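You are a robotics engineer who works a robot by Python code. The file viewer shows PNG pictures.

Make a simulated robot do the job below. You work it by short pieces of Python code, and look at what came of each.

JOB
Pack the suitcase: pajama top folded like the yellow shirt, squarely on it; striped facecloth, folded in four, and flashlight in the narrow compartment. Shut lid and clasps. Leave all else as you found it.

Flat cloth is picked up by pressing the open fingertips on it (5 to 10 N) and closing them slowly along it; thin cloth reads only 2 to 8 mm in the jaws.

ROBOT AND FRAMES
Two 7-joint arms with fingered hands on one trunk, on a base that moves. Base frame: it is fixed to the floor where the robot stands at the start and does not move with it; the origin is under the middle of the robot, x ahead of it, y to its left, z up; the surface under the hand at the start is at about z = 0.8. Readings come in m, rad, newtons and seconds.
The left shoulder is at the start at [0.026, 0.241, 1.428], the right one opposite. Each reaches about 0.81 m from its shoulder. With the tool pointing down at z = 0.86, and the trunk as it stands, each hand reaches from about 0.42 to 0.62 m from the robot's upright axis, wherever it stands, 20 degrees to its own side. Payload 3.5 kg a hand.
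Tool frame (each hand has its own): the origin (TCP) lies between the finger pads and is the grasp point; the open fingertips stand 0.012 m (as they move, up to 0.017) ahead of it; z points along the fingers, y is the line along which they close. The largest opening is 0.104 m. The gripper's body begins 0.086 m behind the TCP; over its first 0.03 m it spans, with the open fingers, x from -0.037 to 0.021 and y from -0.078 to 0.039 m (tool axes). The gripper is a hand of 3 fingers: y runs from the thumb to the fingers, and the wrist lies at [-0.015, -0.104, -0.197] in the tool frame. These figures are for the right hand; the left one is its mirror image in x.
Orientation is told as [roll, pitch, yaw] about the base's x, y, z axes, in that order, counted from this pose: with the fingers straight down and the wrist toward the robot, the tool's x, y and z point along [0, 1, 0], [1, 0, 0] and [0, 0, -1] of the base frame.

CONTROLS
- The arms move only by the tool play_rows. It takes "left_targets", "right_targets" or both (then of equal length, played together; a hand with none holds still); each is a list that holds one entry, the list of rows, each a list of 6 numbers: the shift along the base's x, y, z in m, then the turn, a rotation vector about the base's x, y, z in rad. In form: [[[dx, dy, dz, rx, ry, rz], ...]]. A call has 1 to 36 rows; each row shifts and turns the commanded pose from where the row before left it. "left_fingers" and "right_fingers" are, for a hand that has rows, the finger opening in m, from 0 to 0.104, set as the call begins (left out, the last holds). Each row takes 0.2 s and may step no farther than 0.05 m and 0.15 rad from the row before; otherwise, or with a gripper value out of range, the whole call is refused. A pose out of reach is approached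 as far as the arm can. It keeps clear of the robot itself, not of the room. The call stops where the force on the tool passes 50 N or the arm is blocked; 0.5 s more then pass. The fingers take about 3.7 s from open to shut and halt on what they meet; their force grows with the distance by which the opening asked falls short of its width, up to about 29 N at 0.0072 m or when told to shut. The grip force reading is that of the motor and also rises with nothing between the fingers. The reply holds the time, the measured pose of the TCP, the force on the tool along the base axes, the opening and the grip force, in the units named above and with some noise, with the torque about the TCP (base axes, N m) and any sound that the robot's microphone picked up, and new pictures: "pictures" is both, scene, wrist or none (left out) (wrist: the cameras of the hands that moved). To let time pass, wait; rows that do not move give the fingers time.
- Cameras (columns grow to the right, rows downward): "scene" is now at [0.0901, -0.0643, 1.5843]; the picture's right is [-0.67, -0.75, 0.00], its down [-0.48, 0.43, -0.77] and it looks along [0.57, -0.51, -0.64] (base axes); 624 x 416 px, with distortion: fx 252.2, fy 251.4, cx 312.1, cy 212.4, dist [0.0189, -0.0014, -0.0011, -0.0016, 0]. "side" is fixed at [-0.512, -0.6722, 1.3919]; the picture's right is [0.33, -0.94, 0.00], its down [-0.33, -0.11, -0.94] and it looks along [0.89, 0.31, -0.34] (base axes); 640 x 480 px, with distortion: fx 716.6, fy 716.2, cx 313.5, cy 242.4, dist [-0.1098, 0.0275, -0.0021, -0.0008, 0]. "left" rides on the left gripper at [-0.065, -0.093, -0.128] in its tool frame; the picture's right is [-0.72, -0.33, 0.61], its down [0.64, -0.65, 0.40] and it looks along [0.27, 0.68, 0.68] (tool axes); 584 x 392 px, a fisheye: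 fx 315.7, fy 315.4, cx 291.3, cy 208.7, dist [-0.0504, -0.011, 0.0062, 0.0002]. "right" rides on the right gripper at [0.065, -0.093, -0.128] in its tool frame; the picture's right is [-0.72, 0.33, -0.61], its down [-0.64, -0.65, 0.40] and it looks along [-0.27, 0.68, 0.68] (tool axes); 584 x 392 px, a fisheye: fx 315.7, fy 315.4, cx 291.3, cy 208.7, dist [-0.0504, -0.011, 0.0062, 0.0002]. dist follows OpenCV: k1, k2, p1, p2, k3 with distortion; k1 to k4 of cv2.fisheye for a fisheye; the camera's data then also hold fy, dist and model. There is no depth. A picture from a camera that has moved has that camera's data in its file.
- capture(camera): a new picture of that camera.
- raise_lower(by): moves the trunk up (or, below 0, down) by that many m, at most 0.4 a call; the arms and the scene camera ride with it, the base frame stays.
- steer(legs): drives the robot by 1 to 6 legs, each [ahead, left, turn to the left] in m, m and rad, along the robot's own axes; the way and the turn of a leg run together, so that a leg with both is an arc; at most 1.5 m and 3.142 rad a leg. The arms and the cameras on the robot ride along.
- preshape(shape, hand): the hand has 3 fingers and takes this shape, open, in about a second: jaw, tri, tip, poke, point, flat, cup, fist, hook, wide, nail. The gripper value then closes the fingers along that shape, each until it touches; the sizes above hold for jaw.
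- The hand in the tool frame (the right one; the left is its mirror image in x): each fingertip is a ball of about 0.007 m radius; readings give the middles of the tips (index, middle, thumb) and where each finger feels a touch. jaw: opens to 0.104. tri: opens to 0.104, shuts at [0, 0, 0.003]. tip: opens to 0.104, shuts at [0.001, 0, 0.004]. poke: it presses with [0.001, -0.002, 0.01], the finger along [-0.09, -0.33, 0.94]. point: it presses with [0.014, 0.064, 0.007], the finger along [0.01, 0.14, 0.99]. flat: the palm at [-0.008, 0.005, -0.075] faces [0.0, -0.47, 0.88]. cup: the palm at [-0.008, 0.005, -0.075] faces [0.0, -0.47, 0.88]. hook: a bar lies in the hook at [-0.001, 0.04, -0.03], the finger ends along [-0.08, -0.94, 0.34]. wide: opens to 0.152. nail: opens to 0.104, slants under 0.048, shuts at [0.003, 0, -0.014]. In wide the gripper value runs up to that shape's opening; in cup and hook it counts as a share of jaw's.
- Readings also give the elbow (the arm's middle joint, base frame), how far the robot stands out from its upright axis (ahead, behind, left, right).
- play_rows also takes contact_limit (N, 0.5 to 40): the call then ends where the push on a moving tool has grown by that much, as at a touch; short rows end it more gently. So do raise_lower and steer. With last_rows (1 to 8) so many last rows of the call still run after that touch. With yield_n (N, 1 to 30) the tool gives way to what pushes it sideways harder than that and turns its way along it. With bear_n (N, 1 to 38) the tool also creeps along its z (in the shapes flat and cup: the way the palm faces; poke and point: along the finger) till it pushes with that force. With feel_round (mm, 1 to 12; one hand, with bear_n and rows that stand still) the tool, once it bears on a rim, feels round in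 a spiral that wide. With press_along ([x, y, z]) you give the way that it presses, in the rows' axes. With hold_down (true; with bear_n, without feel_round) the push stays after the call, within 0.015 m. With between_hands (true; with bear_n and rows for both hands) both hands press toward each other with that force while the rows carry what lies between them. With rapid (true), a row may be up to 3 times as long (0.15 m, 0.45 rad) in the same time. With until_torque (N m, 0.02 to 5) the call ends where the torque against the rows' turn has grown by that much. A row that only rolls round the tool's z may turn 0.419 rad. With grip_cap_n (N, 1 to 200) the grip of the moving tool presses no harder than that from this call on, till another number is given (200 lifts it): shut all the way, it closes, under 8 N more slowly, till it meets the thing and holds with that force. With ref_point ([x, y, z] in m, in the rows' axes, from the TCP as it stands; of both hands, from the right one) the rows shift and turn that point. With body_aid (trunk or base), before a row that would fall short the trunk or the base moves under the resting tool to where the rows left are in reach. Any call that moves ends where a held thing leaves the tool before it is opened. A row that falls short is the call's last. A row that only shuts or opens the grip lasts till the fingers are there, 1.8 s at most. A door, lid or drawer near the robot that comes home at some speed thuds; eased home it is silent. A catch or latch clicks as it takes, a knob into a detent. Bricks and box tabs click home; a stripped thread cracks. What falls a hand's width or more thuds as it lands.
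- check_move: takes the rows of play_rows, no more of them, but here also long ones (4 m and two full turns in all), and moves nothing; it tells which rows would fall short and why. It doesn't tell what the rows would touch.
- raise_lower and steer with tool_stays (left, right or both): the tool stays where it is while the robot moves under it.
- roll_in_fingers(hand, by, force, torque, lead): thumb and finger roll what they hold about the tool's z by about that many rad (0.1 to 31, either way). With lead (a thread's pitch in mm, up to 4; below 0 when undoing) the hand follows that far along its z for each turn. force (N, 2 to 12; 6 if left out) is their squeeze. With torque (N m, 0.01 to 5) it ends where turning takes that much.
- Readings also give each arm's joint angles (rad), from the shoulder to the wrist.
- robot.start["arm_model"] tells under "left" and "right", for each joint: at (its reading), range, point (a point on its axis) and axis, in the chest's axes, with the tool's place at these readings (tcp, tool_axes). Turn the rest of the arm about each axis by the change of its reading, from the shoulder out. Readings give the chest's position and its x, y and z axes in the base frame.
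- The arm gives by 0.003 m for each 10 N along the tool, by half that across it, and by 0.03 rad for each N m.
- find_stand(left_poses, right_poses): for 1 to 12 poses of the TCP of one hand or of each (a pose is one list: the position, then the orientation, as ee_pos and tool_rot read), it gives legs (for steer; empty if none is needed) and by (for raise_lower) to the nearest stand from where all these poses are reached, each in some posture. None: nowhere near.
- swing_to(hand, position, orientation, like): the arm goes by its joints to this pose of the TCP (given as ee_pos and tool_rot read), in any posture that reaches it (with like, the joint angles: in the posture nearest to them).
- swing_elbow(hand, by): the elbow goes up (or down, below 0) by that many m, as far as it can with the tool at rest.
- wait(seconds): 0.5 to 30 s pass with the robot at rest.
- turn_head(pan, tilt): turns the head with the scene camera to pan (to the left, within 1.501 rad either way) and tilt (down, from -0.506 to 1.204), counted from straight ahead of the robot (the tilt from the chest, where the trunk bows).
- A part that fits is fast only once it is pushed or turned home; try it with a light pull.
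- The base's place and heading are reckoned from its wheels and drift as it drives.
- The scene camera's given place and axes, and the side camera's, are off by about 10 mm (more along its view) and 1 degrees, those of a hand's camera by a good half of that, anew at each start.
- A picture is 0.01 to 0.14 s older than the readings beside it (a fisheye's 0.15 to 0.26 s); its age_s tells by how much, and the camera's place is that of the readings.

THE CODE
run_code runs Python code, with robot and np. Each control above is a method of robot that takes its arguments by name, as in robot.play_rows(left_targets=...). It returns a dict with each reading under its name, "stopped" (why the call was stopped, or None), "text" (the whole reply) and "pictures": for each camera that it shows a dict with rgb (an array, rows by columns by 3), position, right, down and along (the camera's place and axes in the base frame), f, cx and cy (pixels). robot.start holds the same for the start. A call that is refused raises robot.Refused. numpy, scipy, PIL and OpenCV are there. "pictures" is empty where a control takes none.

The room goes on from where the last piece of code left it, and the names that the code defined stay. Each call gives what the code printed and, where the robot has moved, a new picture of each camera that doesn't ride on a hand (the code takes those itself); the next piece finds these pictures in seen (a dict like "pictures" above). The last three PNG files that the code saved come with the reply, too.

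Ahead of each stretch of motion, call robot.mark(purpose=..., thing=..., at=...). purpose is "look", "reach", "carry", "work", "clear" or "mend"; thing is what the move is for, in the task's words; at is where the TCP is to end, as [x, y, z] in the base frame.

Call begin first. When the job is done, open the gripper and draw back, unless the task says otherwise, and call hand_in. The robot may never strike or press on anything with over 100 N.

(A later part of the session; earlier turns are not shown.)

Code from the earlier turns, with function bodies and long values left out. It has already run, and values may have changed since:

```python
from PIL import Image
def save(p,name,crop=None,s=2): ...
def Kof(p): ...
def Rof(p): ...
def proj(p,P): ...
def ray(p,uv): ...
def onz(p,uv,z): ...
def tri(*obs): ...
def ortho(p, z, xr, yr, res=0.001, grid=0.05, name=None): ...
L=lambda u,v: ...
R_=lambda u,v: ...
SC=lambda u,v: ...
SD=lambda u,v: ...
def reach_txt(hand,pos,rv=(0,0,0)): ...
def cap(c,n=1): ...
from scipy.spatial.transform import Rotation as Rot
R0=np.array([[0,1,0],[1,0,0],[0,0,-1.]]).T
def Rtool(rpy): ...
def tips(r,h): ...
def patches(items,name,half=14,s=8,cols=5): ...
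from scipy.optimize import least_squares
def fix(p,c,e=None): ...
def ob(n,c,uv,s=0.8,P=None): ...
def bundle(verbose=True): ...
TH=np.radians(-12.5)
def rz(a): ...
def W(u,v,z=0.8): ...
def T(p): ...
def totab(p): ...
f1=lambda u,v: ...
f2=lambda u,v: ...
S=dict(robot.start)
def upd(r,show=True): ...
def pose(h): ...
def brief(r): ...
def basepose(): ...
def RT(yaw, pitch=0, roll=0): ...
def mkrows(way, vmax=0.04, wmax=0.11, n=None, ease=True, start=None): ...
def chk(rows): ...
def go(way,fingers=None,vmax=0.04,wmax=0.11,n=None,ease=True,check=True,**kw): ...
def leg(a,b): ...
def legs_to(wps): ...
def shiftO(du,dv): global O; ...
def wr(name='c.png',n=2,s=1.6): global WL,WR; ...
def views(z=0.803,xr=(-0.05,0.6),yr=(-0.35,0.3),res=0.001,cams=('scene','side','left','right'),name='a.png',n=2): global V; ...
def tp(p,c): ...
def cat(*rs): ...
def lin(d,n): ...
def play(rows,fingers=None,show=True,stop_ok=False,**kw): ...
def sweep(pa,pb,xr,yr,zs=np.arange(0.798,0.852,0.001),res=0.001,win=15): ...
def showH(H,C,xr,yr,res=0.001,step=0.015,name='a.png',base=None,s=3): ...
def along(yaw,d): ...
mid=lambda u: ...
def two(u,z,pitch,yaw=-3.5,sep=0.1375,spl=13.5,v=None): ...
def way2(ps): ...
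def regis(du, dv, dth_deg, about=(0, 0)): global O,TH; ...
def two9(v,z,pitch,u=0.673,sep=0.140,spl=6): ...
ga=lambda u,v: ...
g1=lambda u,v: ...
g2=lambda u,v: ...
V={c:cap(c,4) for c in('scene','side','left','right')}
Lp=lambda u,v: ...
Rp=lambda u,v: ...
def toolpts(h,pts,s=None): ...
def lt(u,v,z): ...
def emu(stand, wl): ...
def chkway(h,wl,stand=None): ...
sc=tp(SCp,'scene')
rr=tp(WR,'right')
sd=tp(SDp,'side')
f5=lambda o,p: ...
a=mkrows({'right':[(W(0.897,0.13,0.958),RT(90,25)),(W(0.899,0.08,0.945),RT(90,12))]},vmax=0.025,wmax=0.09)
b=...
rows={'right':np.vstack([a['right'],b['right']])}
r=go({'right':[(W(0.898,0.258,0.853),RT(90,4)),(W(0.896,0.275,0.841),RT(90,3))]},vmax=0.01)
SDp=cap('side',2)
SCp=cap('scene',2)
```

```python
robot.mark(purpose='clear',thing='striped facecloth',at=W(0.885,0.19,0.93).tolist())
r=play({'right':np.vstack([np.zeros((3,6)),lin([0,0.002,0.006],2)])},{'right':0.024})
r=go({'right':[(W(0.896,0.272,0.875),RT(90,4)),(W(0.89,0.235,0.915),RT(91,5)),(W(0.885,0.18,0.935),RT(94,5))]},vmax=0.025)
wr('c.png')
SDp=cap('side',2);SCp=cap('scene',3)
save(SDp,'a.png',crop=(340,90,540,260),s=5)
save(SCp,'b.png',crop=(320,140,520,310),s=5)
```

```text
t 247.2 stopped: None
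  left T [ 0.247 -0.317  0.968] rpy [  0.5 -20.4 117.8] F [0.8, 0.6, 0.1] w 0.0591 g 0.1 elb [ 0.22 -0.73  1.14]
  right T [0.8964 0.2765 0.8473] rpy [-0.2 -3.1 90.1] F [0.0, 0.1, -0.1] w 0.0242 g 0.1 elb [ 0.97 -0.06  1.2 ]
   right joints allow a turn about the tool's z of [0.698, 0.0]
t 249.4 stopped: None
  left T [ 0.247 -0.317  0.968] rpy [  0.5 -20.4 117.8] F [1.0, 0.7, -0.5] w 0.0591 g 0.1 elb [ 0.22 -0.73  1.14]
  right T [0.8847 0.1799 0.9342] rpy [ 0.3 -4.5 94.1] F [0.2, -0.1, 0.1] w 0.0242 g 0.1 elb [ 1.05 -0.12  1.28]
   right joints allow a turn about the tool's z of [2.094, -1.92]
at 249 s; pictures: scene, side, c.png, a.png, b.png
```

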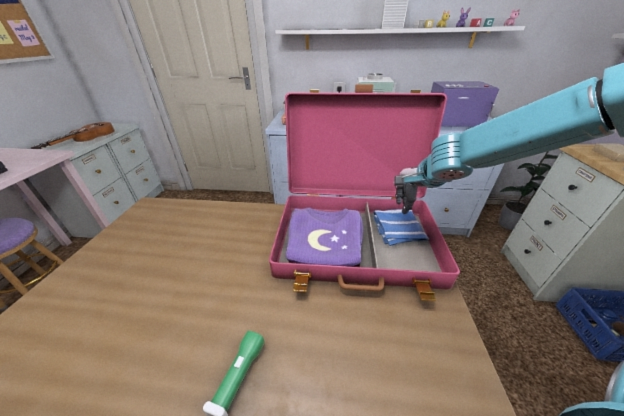

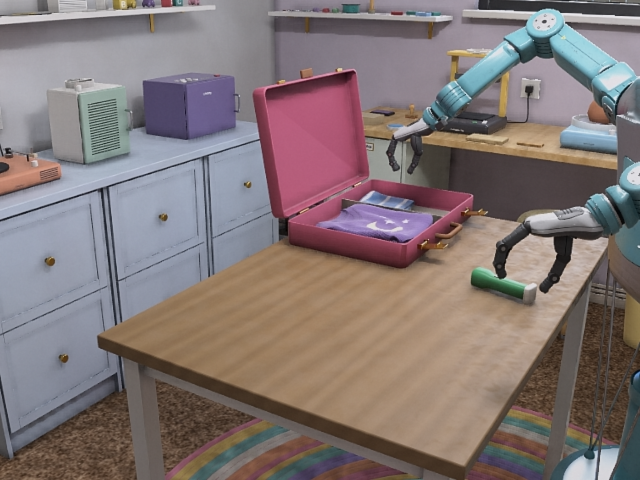

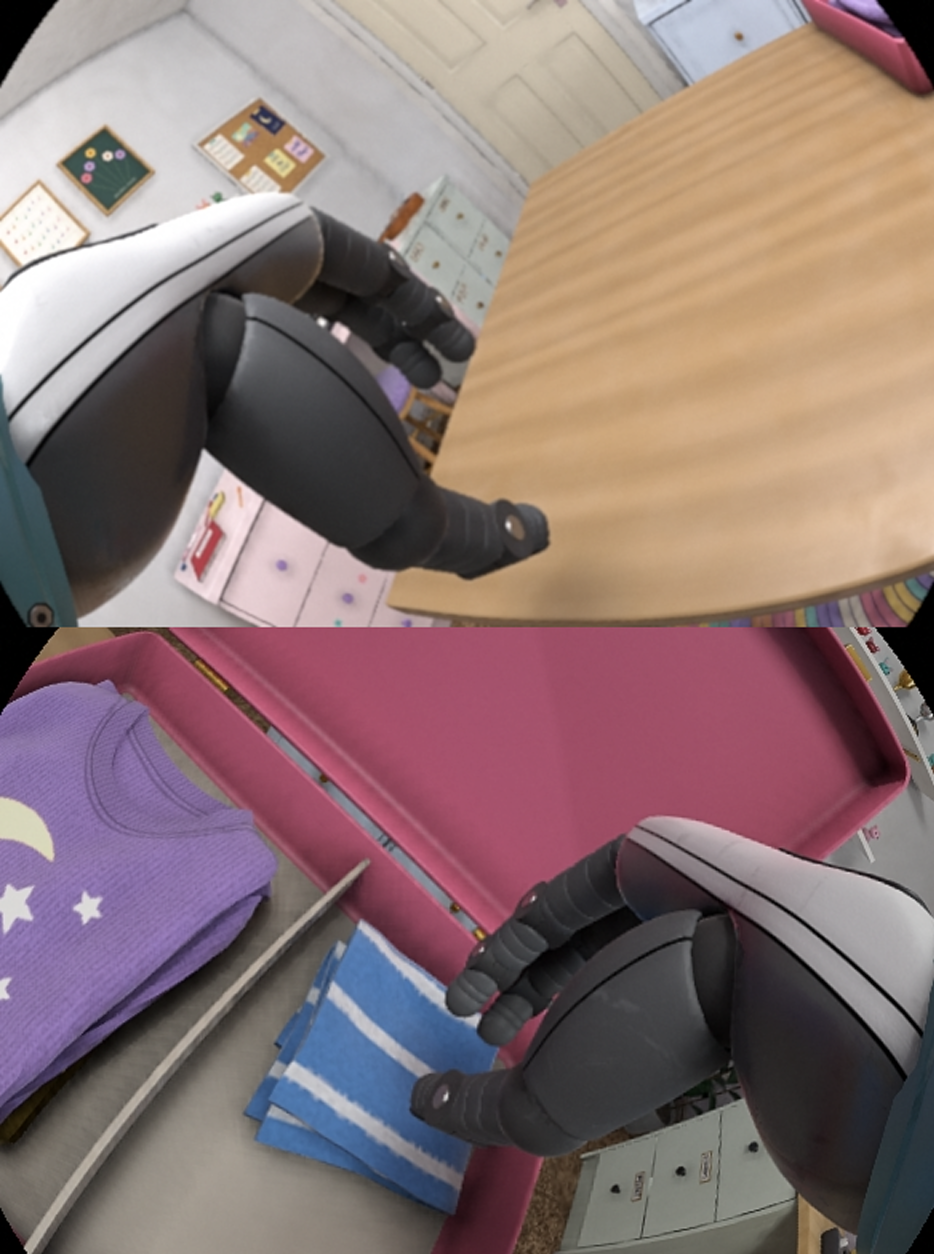

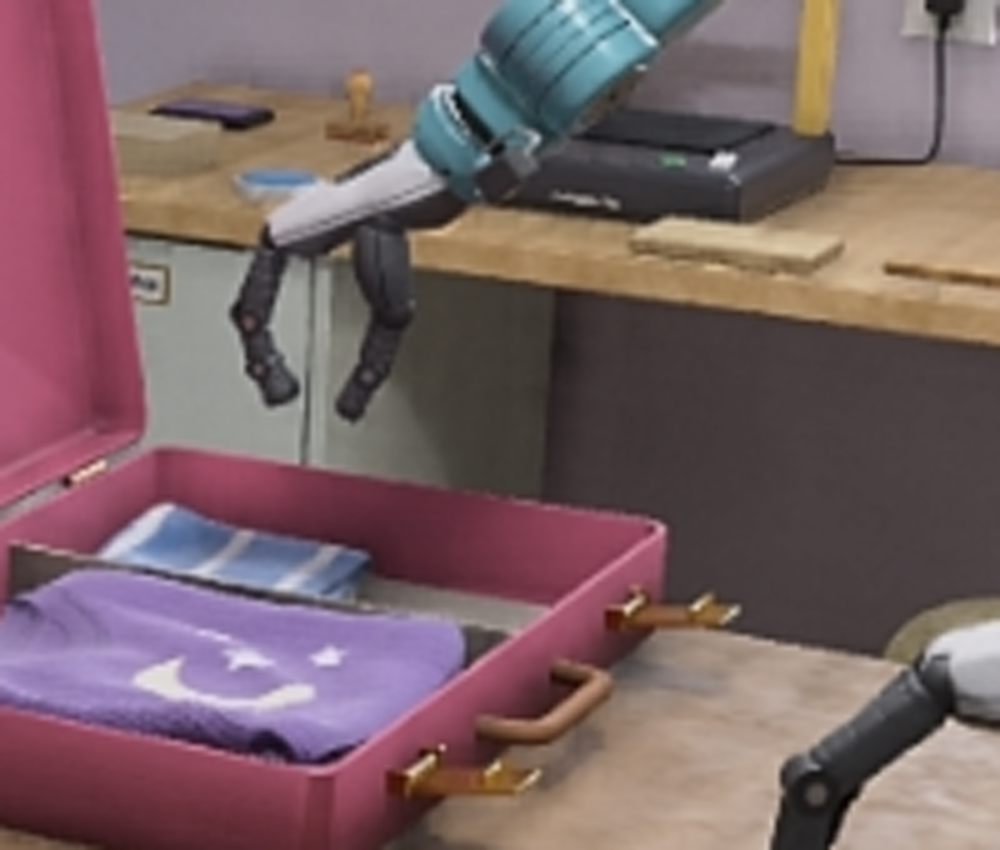

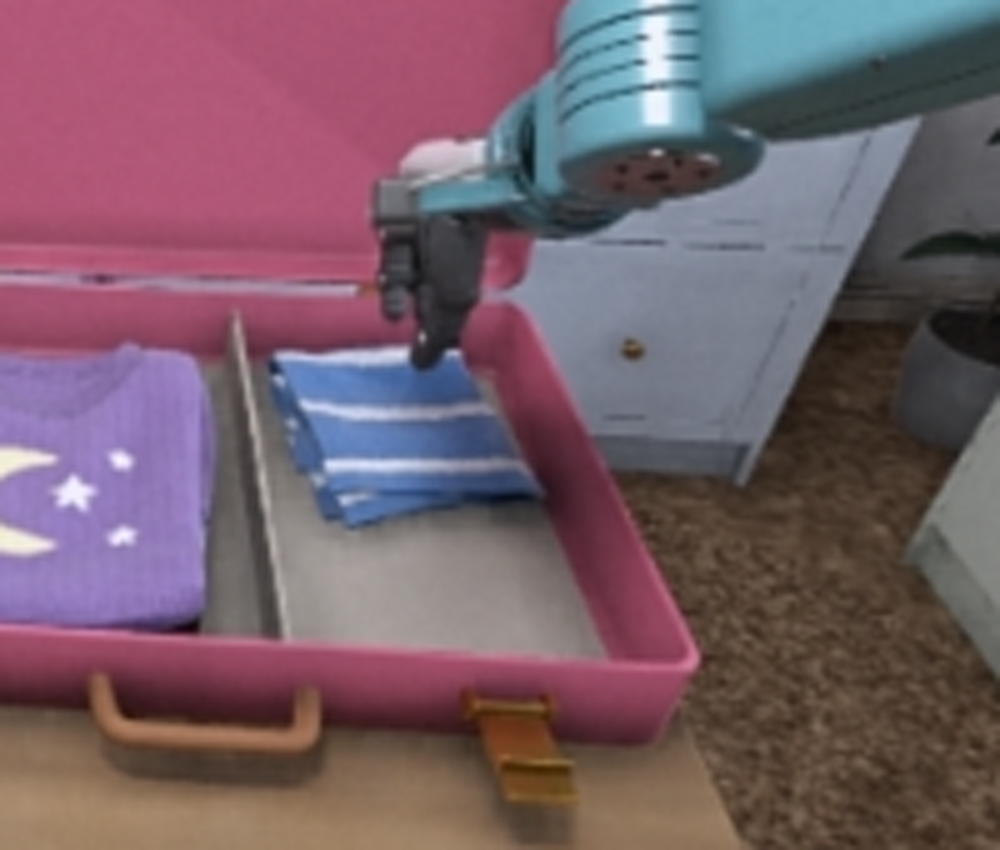

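```python
sc=tp(SCp,'scene'); rr=tp(WR,'right'); sd=tp(SDp,'side')
i1=ortho(rr,0.818,(0.76,1.02),(0.0,0.35),res=0.0006);i2=ortho(sc,0.818,(0.76,1.02),(0.0,0.35),res=0.0006)
Image.fromarray(np.hstack([i1,i2])).save('a.png')
save(SCp,'b.png',crop=(180,310,300,416),s=8)
save(SDp,'c.png',crop=(455,250,555,320),s=10)
```

```text
at 249 s; pictures: a.png, b.png, c.png
```

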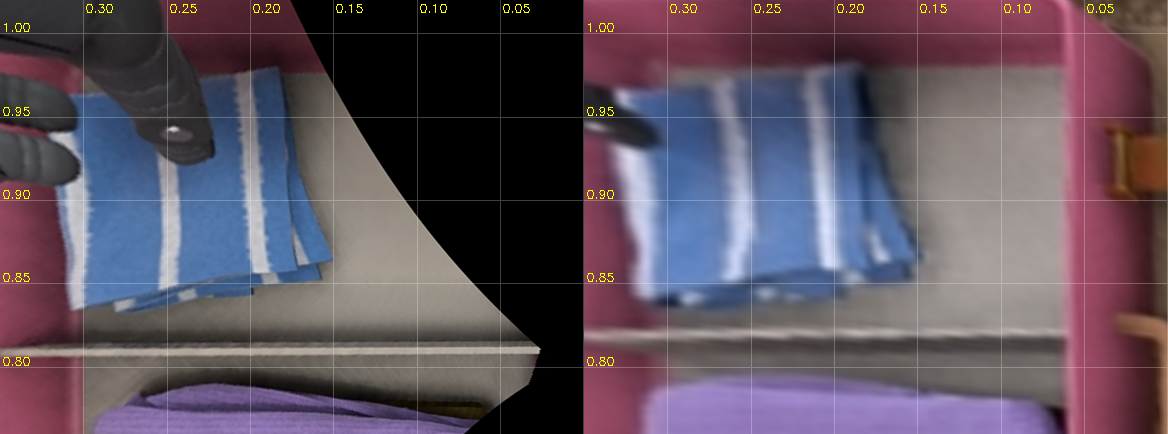

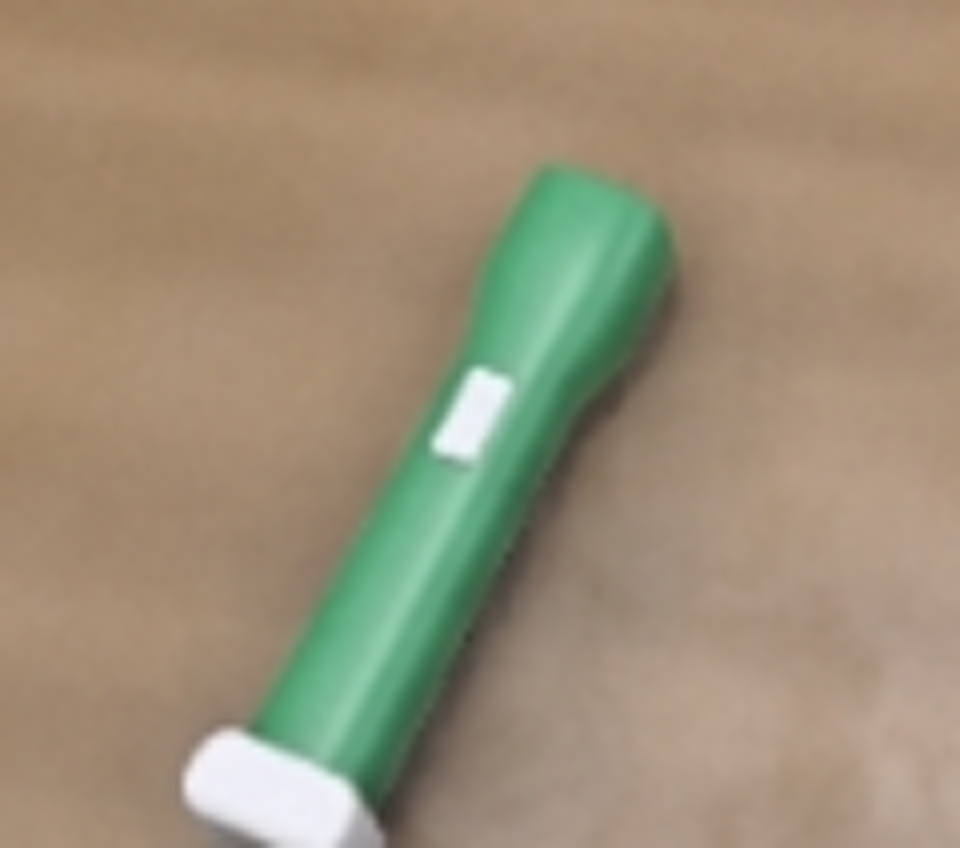

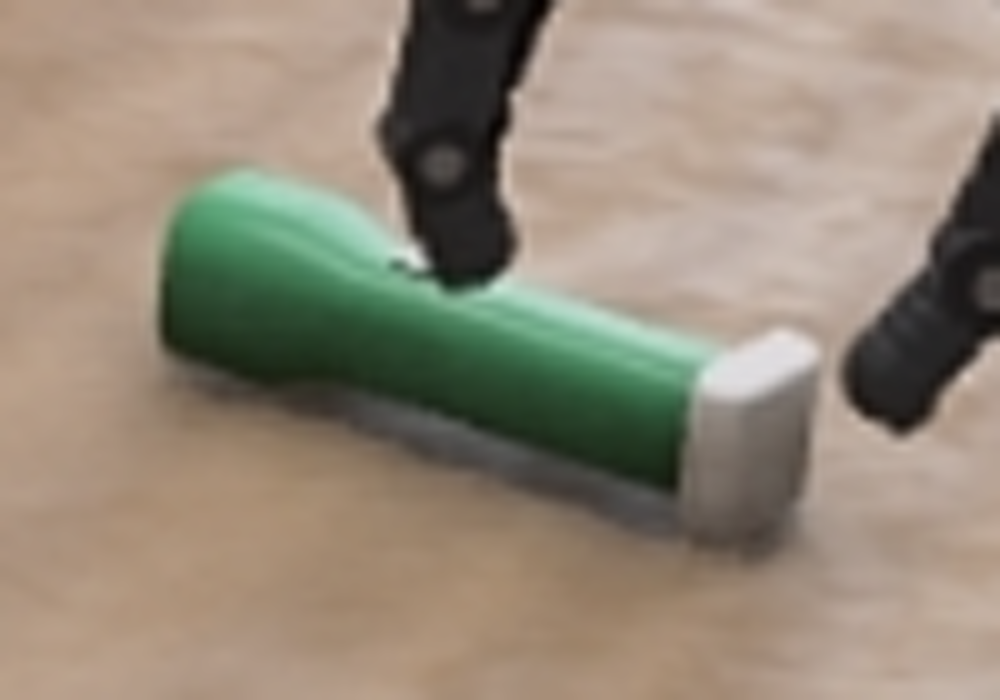

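```python
i1=ortho(sc,0.82,(0.47,0.62),(-0.30,-0.09),res=0.0004,grid=0.025)
i2=ortho(sd,0.82,(0.47,0.62),(-0.30,-0.09),res=0.0004,grid=0.025)
Image.fromarray(np.hstack([i1,i2])).save('a.png')
print('switch',onz(sc,(180+473/8,310+415/8),0.838))
print('tailtop',tri((sc,(180+272/8,310+790/8)),(sd,(455+76,250+36.5))))
ortho(sc,0.858,(0.5,1.03),(-0.09,0.36),res=0.0006,name='b.png');
```

```text
switch [[ 0.5461     -0.19804233  0.838     ]]
tailtop (array([ 0.5276, -0.2668,  0.8319]), array([0.0012, 0.0012]))
at 249 s; pictures: a.png, b.png
```

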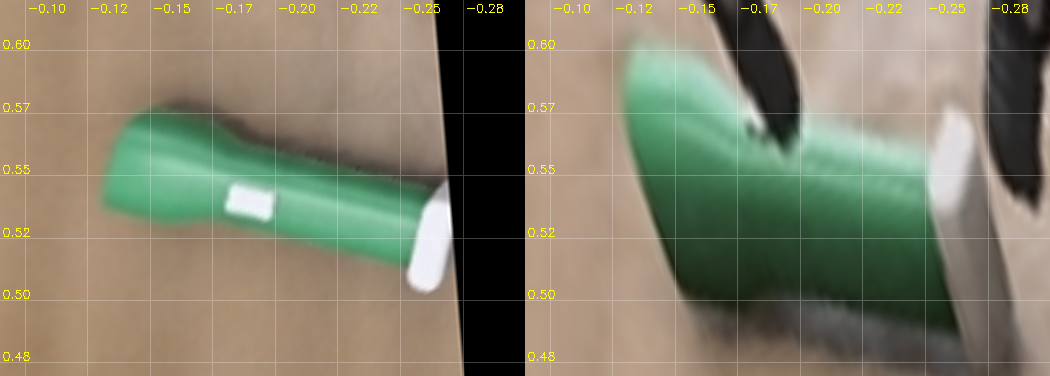

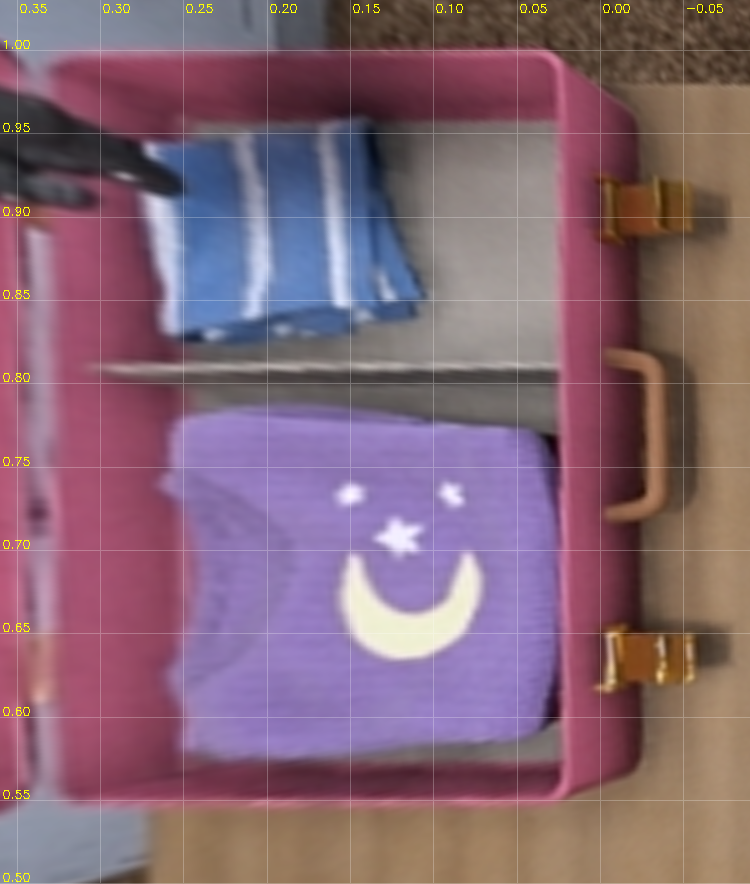

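```python
robot.mark(purpose='reach',thing='flashlight',at=W(0.5405,-0.204,0.82).tolist())
r=go({'right':[(W(0.76,0.08,0.955),RT(115,3)),(W(0.61,-0.06,0.945),RT(146,0)),(W(0.548,-0.18,0.905),RT(165,0)),(W(0.5405,-0.204,0.868),RT(167,0))]},{'right':0.066},vmax=0.04,wmax=0.11)
views(0.819,(0.46,0.62),(-0.30,-0.10),0.0004,cams=('scene','right'),name='a.png')
save(V['right'],'c.png',s=1.8)
```

```text
Traceback (most recent call last):
  File "code84", line 2, in <module>
    r=go({'right':[(W(0.76,0.08,0.955),RT(115,3)),(W(0.61,-0.06,0.945),RT(146,0)),(W(0.548,-0.18,0.905),RT(165,0)),(W(0.5405,-0.204,0.868),RT(167,0))]},{'right':0.066},vmax=0.04,wmax=0.11)
  File "code12", line 55, in go
    if 'fall short' in t and 'no row' not in t: raise Exception(t)
                                                ^^^^^^^^^^^^^^^^^^
Exception: right hand would fall short: row 15, 16 (row 15: joint 1, 2 at its end (1 is at the shoulder); short by 0.032 m and 0.017 rad; another posture of the arm reaches the last pose; with body_aid the robot looks for a place from which the rows are in reach)
at 249 s; pictures: scene, side
```

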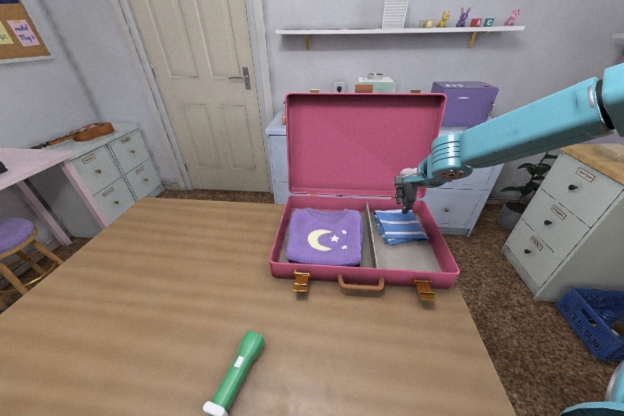

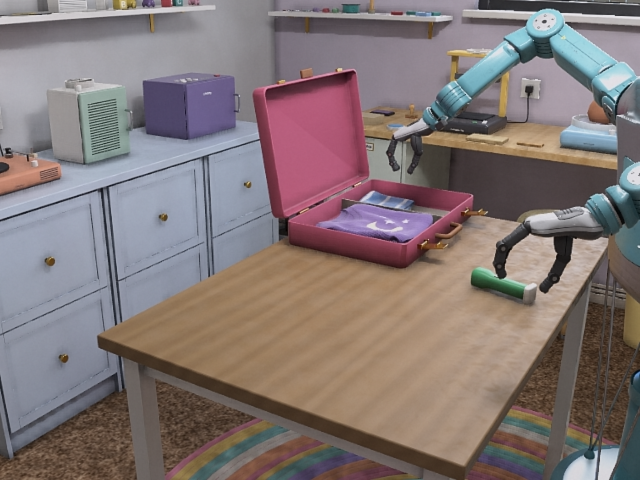

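```python
AM=robot.start['arm_model']
def fk(h,q):
    m=AM[h]; R=np.eye(3); t=np.zeros(3); P=[]
    for i in range(7):
        p=np.array(m['point'][i]); P.append(R@p+t)
        a=np.array(m['axis'][i]); Ri=Rot.from_rotvec(a/np.linalg.norm(a)*(q[i]-m['at'][i])).as_matrix()
        t=t+R@(p-Ri@p); R=R@Ri
    return R@np.array(m['tcp'])+t, R@np.array(m['tool_axes']).T, np.array(P)
def chest(): return np.array(S['chest position']),np.array(S['chest axes']).T
def fkb(h,q):
    c,C=chest(); p,R,P=fk(h,q); return c+C@p,C@R,c+P@C.T
q=np.array(S['right_joint angles']);print(q); p,R,P=fkb('right',q); print(T(p),T(pose('right')[0]),Rot.from_matrix(R@pose('right')[1].T).magnitude(),[T(x).round(3) for x in P])
def ik(h,p,R,q0,ez=None):
    rg=np.array(AM[h]['range'])
    def f(q):
        a,A,P=fkb(h,q); e=np.r_[a-p,0.2*Rot.from_matrix(A@R.T).as_rotvec(),0.0005*(q-q0)]
        return e if ez is None else np.r_[e,0.2*(P[3][2]-ez)]
    s=least_squares(f,np.clip(q0,rg[:,0]+.02,rg[:,1]-.02),bounds=(rg[:,0]+.01,rg[:,1]-.01)); return s.x,np.linalg.norm(s.fun[:6]),fkb(h,s.x)[2]
for ez in (0.95,1.0,1.05,1.1,1.15,1.2,1.25):
    for tgt in [(W(0.5405,-0.204,0.868),RT(167)),(W(0.5405,-0.204,0.82),RT(167)),pose('right')]:
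        x,e,P=ik('right',tgt[0],tgt[1],np.array([1.1,0.3,-0.9,1.6,1.0,-1.2,-0.3]),ez); print(ez,x.round(2),round(e,4),T(P[3]).round(2))
```

```text
[-0.384  2.164 -0.021  1.749  1.073 -0.522  1.475]
[0.88458835 0.17957313 0.9337419 ] [0.88471675 0.17989004 0.9342    ] 0.0022748779626070616 [array([ 0.846, -0.391,  1.155]), array([ 0.902, -0.354,  1.155]), array([ 0.95 , -0.29 ,  1.198]), array([ 1.048, -0.121,  1.283]), array([ 1.012, -0.047,  1.239]), array([0.909, 0.062, 1.122]), array([0.906, 0.098, 1.081])]
0.95 [ 0.87  0.46 -1.02  2.24  0.59 -1.52  0.56] 0.0 [ 0.89 -0.13  0.95]
0.95 [ 0.86  0.52 -1.15  2.17  0.52 -1.34  0.6 ] 0.0 [ 0.9  -0.13  0.95]
0.95 [ 0.61  0.62  0.29  1.75  0.33 -1.63  0.25] 0.0 [ 0.98 -0.15  0.95]
1.0 [ 1.1   0.55 -1.25  2.24  0.66 -1.38  0.75] 0.0 [ 0.89 -0.09  1.  ]
1.0 [ 1.11  0.58 -1.42  2.17  0.56 -1.22  0.81] 0.0 [ 0.9  -0.09  1.  ]
1.0 [ 0.53  0.94  0.05  1.75  0.59 -1.47  0.56] 0.0 [ 1.06 -0.14  1.  ]
1.05 [ 1.33  0.59 -1.49  2.24  0.71 -1.25  0.92] 0.0 [ 0.89 -0.07  1.05]
1.05 [ 1.35  0.58 -1.67  2.17  0.58 -1.1   1.01] 0.0 [ 0.88 -0.07  1.05]
1.05 [ 0.56  1.16 -0.17  1.75  0.74 -1.33  0.74] 0.0 [ 1.09 -0.14  1.05]
1.1 [ 1.55  0.58 -1.72  2.24  0.72 -1.12  1.08] 0.0 [ 0.88 -0.06  1.1 ]
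1.1 [ 1.57  0.54 -1.91  2.17  0.58 -0.99  1.21] 0.0 [ 0.86 -0.06  1.1 ]
1.1 [ 0.77  1.34 -0.55  1.75  0.85 -1.18  0.9 ] 0.0 [ 1.11 -0.14  1.1 ]
1.15 [ 1.76  0.54 -1.94  2.24  0.72 -0.99  1.25] 0.0 [ 0.86 -0.05  1.15]
1.15 [ 1.78  0.45 -2.13  2.17  0.54 -0.88  1.44] 0.0 [ 0.84 -0.06  1.15]
1.15 [ 1.68  1.44 -1.61  1.75  0.94 -1.02  1.03] 0.0 [ 1.11 -0.13  1.15]
1.2 [ 1.95  0.45 -2.14  2.24  0.68 -0.85  1.45] 0.0 [ 0.84 -0.06  1.2 ]
1.2 [ 1.96  0.32 -2.34  2.17  0.45 -0.76  1.72] 0.0 [ 0.8  -0.07  1.2 ]
1.2 [ 2.49  1.35 -2.56  1.75  1.   -0.88  1.15] 0.0003 [ 1.1  -0.13  1.19]
1.25 [ 2.14  0.32 -2.33  2.24  0.59 -0.72  1.71] 0.0 [ 0.81 -0.08  1.25]
1.25 [ 2.14  0.11 -2.54  2.17  0.27 -0.66  2.13] 0.0 [ 0.76 -0.1   1.25]
1.25 [ 2.48  1.33 -2.56  1.74  1.01 -0.88  1.15] 0.0024 [ 1.1  -0.13  1.2 ]
at 249 s; pictures: none, as the robot has not moved
```

```python
q0=np.array(S['right_joint angles'])
for zt,ez in ((0.90,1.03),(0.93,1.05)):
    q1,e,P=ik('right',W(0.5405,-0.204,zt),RT(167),np.array([1.1,0.55,-1.25,2.24,0.66,-1.38,0.75]),ez);print(q1.round(2),e)
    for t in np.linspace(0,1,11):
        p,R,P=fkb('right',q0+(q1-q0)*t); print(round(t,1),T(p).round(3),'elb',T(P[3]).round(2),'wr',T(P[6]).round(2),'z',(R[:,2]@rz(TH)).round(2))
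```

```text
[ 1.23  0.56 -1.27  2.27  0.77 -1.4   0.82] 1.5554747453810384e-07
0.0 [0.885 0.18  0.934] elb [ 1.05 -0.12  1.28] wr [0.91 0.1  1.08] z [-0.01  0.08 -1.  ]
0.1 [0.932 0.157 0.911] elb [ 1.09 -0.14  1.26] wr [0.95 0.08 1.06] z [-0.01  0.03 -1.  ]
0.2 [0.947 0.126 0.877] elb [ 1.12 -0.15  1.22] wr [0.96 0.06 1.03] z [-0.03 -0.04 -1.  ]
0.3 [0.93 0.09 0.84] elb [ 1.14 -0.16  1.18] wr [0.96 0.04 1.  ] z [-0.07 -0.12 -0.99]
0.4 [0.886 0.054 0.81 ] elb [ 1.14 -0.16  1.13] wr [0.92 0.02 0.97] z [-0.11 -0.2  -0.97]
0.5 [0.823 0.017 0.794] elb [ 1.12 -0.16  1.08] wr [ 0.87 -0.01  0.95] z [-0.13 -0.27 -0.96]
0.6 [ 0.752 -0.022  0.794] elb [ 1.09 -0.14  1.05] wr [ 0.81 -0.03  0.95] z [-0.12 -0.31 -0.94]
0.7 [ 0.681 -0.065  0.81 ] elb [ 1.05 -0.13  1.02] wr [ 0.75 -0.07  0.97] z [-0.1  -0.31 -0.94]
0.8 [ 0.62  -0.11   0.837] elb [ 1.   -0.11  1.01] wr [ 0.69 -0.1   0.99] z [-0.05 -0.27 -0.96]
0.9 [ 0.572 -0.158  0.869] elb [ 0.94 -0.09  1.01] wr [ 0.64 -0.15  1.02] z [-0.02 -0.16 -0.99]
1.0 [ 0.54  -0.204  0.9  ] elb [ 0.88 -0.08  1.03] wr [ 0.61 -0.21  1.05] z [-0.  0. -1.]
[ 1.31  0.55 -1.24  2.29  0.86 -1.45  0.84] 3.285815439084893e-07
0.0 [0.885 0.18  0.934] elb [ 1.05 -0.12  1.28] wr [0.91 0.1  1.08] z [-0.01  0.08 -1.  ]
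0.1 [0.93  0.158 0.914] elb [ 1.09 -0.14  1.26] wr [0.95 0.08 1.06] z [-0.02  0.03 -1.  ]
0.2 [0.942 0.127 0.883] elb [ 1.12 -0.16  1.22] wr [0.96 0.06 1.04] z [-0.06 -0.04 -1.  ]
0.3 [0.922 0.093 0.849] elb [ 1.14 -0.16  1.18] wr [0.95 0.04 1.01] z [-0.1  -0.12 -0.99]
0.4 [0.875 0.057 0.823] elb [ 1.14 -0.16  1.13] wr [0.92 0.02 0.98] z [-0.15 -0.2  -0.97]
0.5 [0.81  0.021 0.812] elb [ 1.12 -0.15  1.08] wr [ 0.87 -0.    0.97] z [-0.17 -0.27 -0.95]
0.6 [ 0.738 -0.019  0.817] elb [ 1.09 -0.14  1.05] wr [ 0.8  -0.03  0.97] z [-0.17 -0.32 -0.93]
0.7 [ 0.668 -0.062  0.837] elb [ 1.04 -0.12  1.03] wr [ 0.74 -0.06  0.99] z [-0.13 -0.33 -0.94]
0.8 [ 0.61  -0.109  0.867] elb [ 0.99 -0.1   1.02] wr [ 0.69 -0.1   1.02] z [-0.08 -0.28 -0.96]
0.9 [ 0.567 -0.158  0.9  ] elb [ 0.93 -0.08  1.03] wr [ 0.64 -0.15  1.05] z [-0.03 -0.17 -0.98]
1.0 [ 0.54  -0.204  0.93 ] elb [ 0.87 -0.07  1.05] wr [ 0.61 -0.21  1.08] z [-0.  0. -1.]
at 249 s; pictures: none, as the robot has not moved
```

```python
r=robot.swing_elbow(hand='right',by=-0.2); upd(r); print(r['right_joint angles'],T(r['right_elbow']))
r=go({'right':[(W(0.76,0.08,0.955),RT(115,3)),(W(0.61,-0.06,0.945),RT(146,0)),(W(0.548,-0.18,0.905),RT(165,0)),(W(0.5405,-0.204,0.868),RT(167,0))]},{'right':0.066},vmax=0.04,wmax=0.11)
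views(0.819,(0.46,0.62),(-0.30,-0.10),0.0004,cams=('scene','right'),name='a.png')
save(V['right'],'c.png',s=1.8)
```

```text
t 251.3 stopped: None
  left T [ 0.247  -0.3172  0.9678] rpy [  0.5 -20.3 117.8] F [1.0, 0.4, 0.0] w 0.0591 g 0.2 elb [ 0.22 -0.73  1.14]
  right T [0.8856 0.1801 0.9345] rpy [ 0.2 -4.5 94.1] F [0.2, -0.4, 0.2] w 0.0242 g 0.0 elb [ 1.11 -0.13  1.17]
   right hand out of reach, approached as far as the arm can row 1
[-1.014, 1.731, 1.018, 1.742, 0.967, -0.958, 1.086] [ 1.10672173 -0.13058772  1.171     ]
Traceback (most recent call last):
  File "code87", line 2, in <module>
    r=go({'right':[(W(0.76,0.08,0.955),RT(115,3)),(W(0.61,-0.06,0.945),RT(146,0)),(W(0.548,-0.18,0.905),RT(165,0)),(W(0.5405,-0.204,0.868),RT(167,0))]},{'right':0.066},vmax=0.04,wmax=0.11)
  File "code12", line 55, in go
    if 'fall short' in t and 'no row' not in t: raise Exception(t)
                                                ^^^^^^^^^^^^^^^^^^
Exception: right hand would fall short: row 14, 15, 16 (row 14: joint 1, 2 at its end (1 is at the shoulder); short by 0.004 m and 0.0 rad; another posture of the arm reaches the last pose; with body_aid the robot looks for a place from which the rows are in reach)
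at 251 s; pictures: scene, side
```

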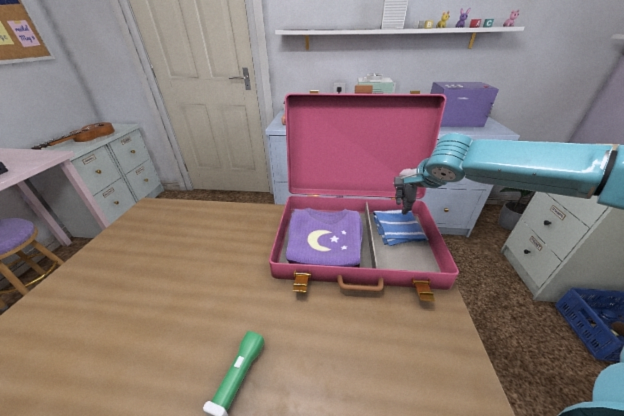

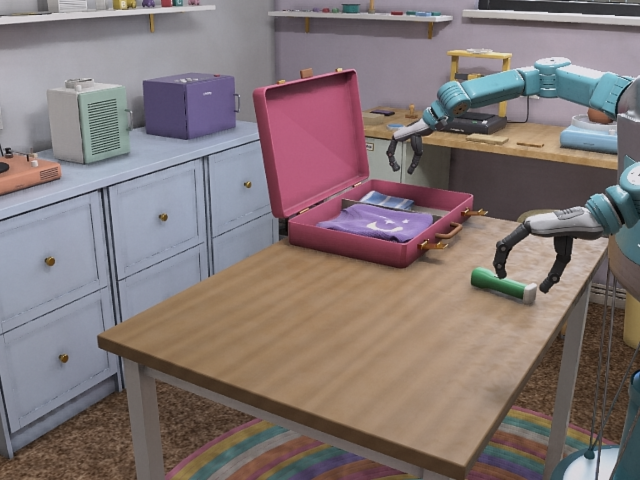

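```python
q0=np.array(S['right_joint angles'])
best=[]
for (u,v,yw) in [(0.5405,-0.204,167),(0.57,-0.13,157),(0.62,-0.05,145),(0.7,0.03,128),(0.78,0.1,112)]:
  for zt in (0.935,0.97,1.0):
    for ez in (1.0,1.05,1.1):
        q1,e,P=ik('right',W(u,v,zt),RT(yw),np.array([1.0,0.6,-0.9,2.0,0.66,-1.38,0.75]),ez)
        if e>1e-3: continue
        pp=np.array([T(fkb('right',q0+(q1-q0)*t)[0]) for t in np.linspace(0,1,21)])
        ez_=min(fkb('right',q0+(q1-q0)*t)[2][3][2] for t in np.linspace(0,1,11))
        print((u,v,zt,ez),q1.round(2),'minz %.3f maxv %.3f maxu %.2f elb %.2f len %.2f'%(pp[:,2].min(),pp[:,1].max(),pp[:,0].max(),ez_,np.linalg.norm(np.diff(pp,axis=0),axis=1).sum()))
```

```text
(0.5405, -0.204, 0.935, 1.0) [ 1.09  0.45 -1.01  2.28  0.79 -1.62  0.68] minz 0.811 maxv 0.180 maxu 0.96 elb 0.96 len 0.71
(0.5405, -0.204, 0.935, 1.05) [ 1.3   0.54 -1.22  2.28  0.86 -1.46  0.83] minz 0.829 maxv 0.180 maxu 0.95 elb 0.99 len 0.68
(0.5405, -0.204, 0.935, 1.1) [ 1.51  0.58 -1.43  2.28  0.91 -1.31  0.96] minz 0.843 maxv 0.180 maxu 0.94 elb 1.01 len 0.66
(0.5405, -0.204, 0.97, 1.0) [ 1.1   0.37 -0.89  2.29  0.84 -1.76  0.65] minz 0.822 maxv 0.180 maxu 0.97 elb 0.95 len 0.73
(0.5405, -0.204, 0.97, 1.05) [ 1.29  0.49 -1.08  2.29  0.93 -1.59  0.8 ] minz 0.842 maxv 0.180 maxu 0.95 elb 0.98 len 0.68
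(0.5405, -0.204, 0.97, 1.1) [ 1.49  0.56 -1.29  2.29  1.   -1.42  0.91] minz 0.858 maxv 0.180 maxu 0.94 elb 1.00 len 0.66
(0.5405, -0.204, 1.0, 1.0) [ 1.11  0.28 -0.77  2.28  0.86 -1.9   0.62] minz 0.827 maxv 0.180 maxu 0.97 elb 0.94 len 0.75
(0.5405, -0.204, 1.0, 1.05) [ 1.29  0.42 -0.96  2.28  0.98 -1.7   0.77] minz 0.851 maxv 0.180 maxu 0.95 elb 0.97 len 0.70
(0.5405, -0.204, 1.0, 1.1) [ 1.49  0.52 -1.16  2.28  1.07 -1.52  0.88] minz 0.869 maxv 0.180 maxu 0.94 elb 1.00 len 0.66
(0.57, -0.13, 0.935, 1.0) [ 1.02  0.59 -0.86  2.24  0.8  -1.6   0.64] minz 0.832 maxv 0.180 maxu 0.96 elb 0.97 len 0.62
(0.57, -0.13, 0.935, 1.05) [ 1.23  0.7  -1.11  2.24  0.88 -1.44  0.78] minz 0.846 maxv 0.180 maxu 0.94 elb 1.01 len 0.59
(0.57, -0.13, 0.935, 1.1) [ 1.47  0.77 -1.37  2.24  0.93 -1.28  0.91] minz 0.858 maxv 0.180 maxu 0.93 elb 1.03 len 0.56
(0.57, -0.13, 0.97, 1.0) [ 1.05  0.51 -0.75  2.25  0.84 -1.74  0.61] minz 0.843 maxv 0.180 maxu 0.97 elb 0.97 len 0.64
(0.57, -0.13, 0.97, 1.05) [ 1.24  0.65 -0.97  2.25  0.94 -1.56  0.75] minz 0.862 maxv 0.180 maxu 0.95 elb 1.00 len 0.59
(0.57, -0.13, 0.97, 1.1) [ 1.46  0.74 -1.22  2.25  1.01 -1.4   0.86] minz 0.874 maxv 0.180 maxu 0.93 elb 1.03 len 0.56
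(0.57, -0.13, 1.0, 1.0) [ 1.07  0.42 -0.64  2.24  0.86 -1.88  0.57] minz 0.850 maxv 0.180 maxu 0.97 elb 0.96 len 0.66
(0.57, -0.13, 1.0, 1.05) [ 1.25  0.59 -0.86  2.24  0.99 -1.68  0.72] minz 0.871 maxv 0.180 maxu 0.95 elb 1.00 len 0.60
(0.57, -0.13, 1.0, 1.1) [ 1.45  0.7  -1.1   2.24  1.08 -1.5   0.83] minz 0.886 maxv 0.180 maxu 0.94 elb 1.02 len 0.57
(0.62, -0.05, 0.935, 1.0) [ 0.92  0.73 -0.66  2.18  0.8  -1.58  0.59] minz 0.855 maxv 0.180 maxu 0.96 elb 0.99 len 0.53
(0.62, -0.05, 0.935, 1.05) [ 1.13  0.87 -0.94  2.18  0.89 -1.42  0.73] minz 0.868 maxv 0.180 maxu 0.94 elb 1.03 len 0.48
(0.62, -0.05, 0.935, 1.1) [ 1.4   0.96 -1.26  2.18  0.95 -1.26  0.86] minz 0.876 maxv 0.180 maxu 0.93 elb 1.06 len 0.46
(0.62, -0.05, 0.97, 1.0) [ 0.96  0.66 -0.56  2.19  0.84 -1.72  0.55] minz 0.869 maxv 0.180 maxu 0.96 elb 0.98 len 0.54
(0.62, -0.05, 0.97, 1.05) [ 1.14  0.82 -0.82  2.19  0.95 -1.54  0.7 ] minz 0.884 maxv 0.180 maxu 0.95 elb 1.02 len 0.49
(0.62, -0.05, 0.97, 1.1) [ 1.39  0.93 -1.12  2.19  1.02 -1.37  0.81] minz 0.894 maxv 0.180 maxu 0.93 elb 1.06 len 0.46
(0.62, -0.05, 1.0, 1.0) [ 1.    0.57 -0.47  2.18  0.85 -1.86  0.51] minz 0.877 maxv 0.180 maxu 0.97 elb 0.98 len 0.56
(0.62, -0.05, 1.0, 1.05) [ 1.16  0.76 -0.72  2.18  0.99 -1.66  0.67] minz 0.895 maxv 0.180 maxu 0.95 elb 1.02 len 0.50
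(0.62, -0.05, 1.0, 1.1) [ 1.38  0.89 -1.    2.18  1.08 -1.48  0.78] minz 0.907 maxv 0.180 maxu 0.93 elb 1.05 len 0.46
(0.7, 0.03, 0.935, 1.0) [ 0.75  0.86 -0.39  2.11  0.77 -1.58  0.59] minz 0.883 maxv 0.180 maxu 0.96 elb 1.00 len 0.41
(0.7, 0.03, 0.935, 1.05) [ 0.93  1.03 -0.67  2.11  0.87 -1.42  0.74] minz 0.893 maxv 0.180 maxu 0.94 elb 1.05 len 0.36
(0.7, 0.03, 0.935, 1.1) [ 1.24  1.15 -1.07  2.11  0.94 -1.26  0.86] minz 0.899 maxv 0.180 maxu 0.93 elb 1.08 len 0.34
(0.7, 0.03, 0.97, 1.0) [ 0.82  0.79 -0.32  2.11  0.8  -1.72  0.55] minz 0.899 maxv 0.180 maxu 0.97 elb 1.00 len 0.43
(0.7, 0.03, 0.97, 1.05) [ 0.97  0.99 -0.58  2.11  0.92 -1.55  0.7 ] minz 0.911 maxv 0.180 maxu 0.95 elb 1.04 len 0.37
(0.7, 0.03, 0.97, 1.1) [ 1.24  1.13 -0.94  2.11  1.01 -1.38  0.82] minz 0.918 maxv 0.180 maxu 0.93 elb 1.08 len 0.34
(0.7, 0.03, 1.0, 1.0) [ 0.88  0.71 -0.25  2.1   0.79 -1.86  0.5 ] minz 0.909 maxv 0.180 maxu 0.98 elb 0.99 len 0.45
(0.7, 0.03, 1.0, 1.05) [ 1.01  0.93 -0.5   2.1   0.95 -1.66  0.66] minz 0.924 maxv 0.180 maxu 0.95 elb 1.04 len 0.38
(0.7, 0.03, 1.0, 1.1) [ 1.25  1.09 -0.83  2.1   1.05 -1.48  0.78] minz 0.932 maxv 0.180 maxu 0.93 elb 1.08 len 0.34
(0.78, 0.1, 0.935, 1.0) [ 0.63  0.9  -0.17  1.96  0.71 -1.58  0.57] minz 0.902 maxv 0.180 maxu 0.99 elb 1.00 len 0.34
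(0.78, 0.1, 0.935, 1.05) [ 0.75  1.11 -0.42  1.96  0.84 -1.42  0.73] minz 0.911 maxv 0.180 maxu 0.96 elb 1.05 len 0.29
(0.78, 0.1, 0.935, 1.1) [ 1.04  1.26 -0.84  1.96  0.93 -1.27  0.86] minz 0.914 maxv 0.180 maxu 0.94 elb 1.10 len 0.25
(0.78, 0.1, 0.97, 1.0) [ 0.72  0.84 -0.11  1.97  0.71 -1.72  0.51] minz 0.921 maxv 0.181 maxu 0.99 elb 1.00 len 0.36
(0.78, 0.1, 0.97, 1.05) [ 0.81  1.07 -0.35  1.97  0.87 -1.55  0.69] minz 0.931 maxv 0.180 maxu 0.96 elb 1.05 len 0.29
(0.78, 0.1, 0.97, 1.1) [ 1.06  1.23 -0.72  1.97  0.98 -1.38  0.81] minz 0.935 maxv 0.180 maxu 0.94 elb 1.10 len 0.25
(0.78, 0.1, 1.0, 1.0) [ 0.81  0.77 -0.06  1.96  0.68 -1.85  0.45] minz 0.933 maxv 0.182 maxu 1.00 elb 1.00 len 0.39
(0.78, 0.1, 1.0, 1.05) [ 0.88  1.02 -0.3   1.96  0.88 -1.66  0.64] minz 0.935 maxv 0.181 maxu 0.97 elb 1.05 len 0.31
(0.78, 0.1, 1.0, 1.1) [ 1.09  1.2  -0.64  1.96  1.01 -1.48  0.77] minz 0.935 maxv 0.180 maxu 0.95 elb 1.09 len 0.26
at 251 s; pictures: none, as the robot has not moved
```

```python
def ori(R): return Rot.from_matrix(R@R0.T).as_euler('xyz').tolist()
assert np.allclose(Rtool(ori(RT(128,5,3))),RT(128,5,3),atol=1e-6)
q1,e,P=ik('right',W(0.7,0.03,0.985),RT(128),np.array([1.2,1.1,-0.9,2.1,1.0,-1.4,0.8]),1.085)
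r=robot.swing_to(hand='right',position=W(0.7,0.03,0.985).tolist(),orientation=ori(RT(128)),like=q1.tolist()); upd(r); print(r['right_joint angles'])
r=go({'right':[(W(0.61,-0.06,0.955),RT(146,0)),(W(0.548,-0.18,0.905),RT(165,0)),(W(0.5405,-0.204,0.868),RT(167,0))]},{'right':0.066},vmax=0.04,wmax=0.11)
views(0.819,(0.46,0.62),(-0.30,-0.10),0.0004,cams=('scene','right'),name='a.png')
save(V['right'],'c.png',s=1.8)
```

```text
t 255.4 stopped: None
  left T [ 0.2469 -0.317   0.9678] rpy [  0.5 -20.3 117.8] F [0.8, 0.3, 0.1] w 0.0591 g 0.0 elb [ 0.22 -0.73  1.14]
  right T [0.6994 0.0303 0.9847] rpy [-1.00e-01  0.00e+00  1.28e+02] F [0.2, -0.1, -0.3] w 0.0242 g 0.1 elb [ 1.03 -0.09  1.08]
[1.141, 1.065, -0.75, 2.11, 1.004, -1.492, 0.759]
t 257.8 stopped: None
  left T [ 0.247  -0.317   0.9679] rpy [  0.5 -20.3 117.8] F [0.9, 0.4, 0.0] w 0.0591 g 0.0 elb [ 0.22 -0.73  1.14]
  right T [ 0.5405 -0.2043  0.8682] rpy [  0.2   0.2 166.9] F [0.1, 0.4, 0.3] w 0.0658 g 0.0 elb [ 0.89 -0.11  0.98]
   right joints allow a turn about the tool's z of [1.92, -3.84]
at 258 s; pictures: scene, side, a.png, c.png
```

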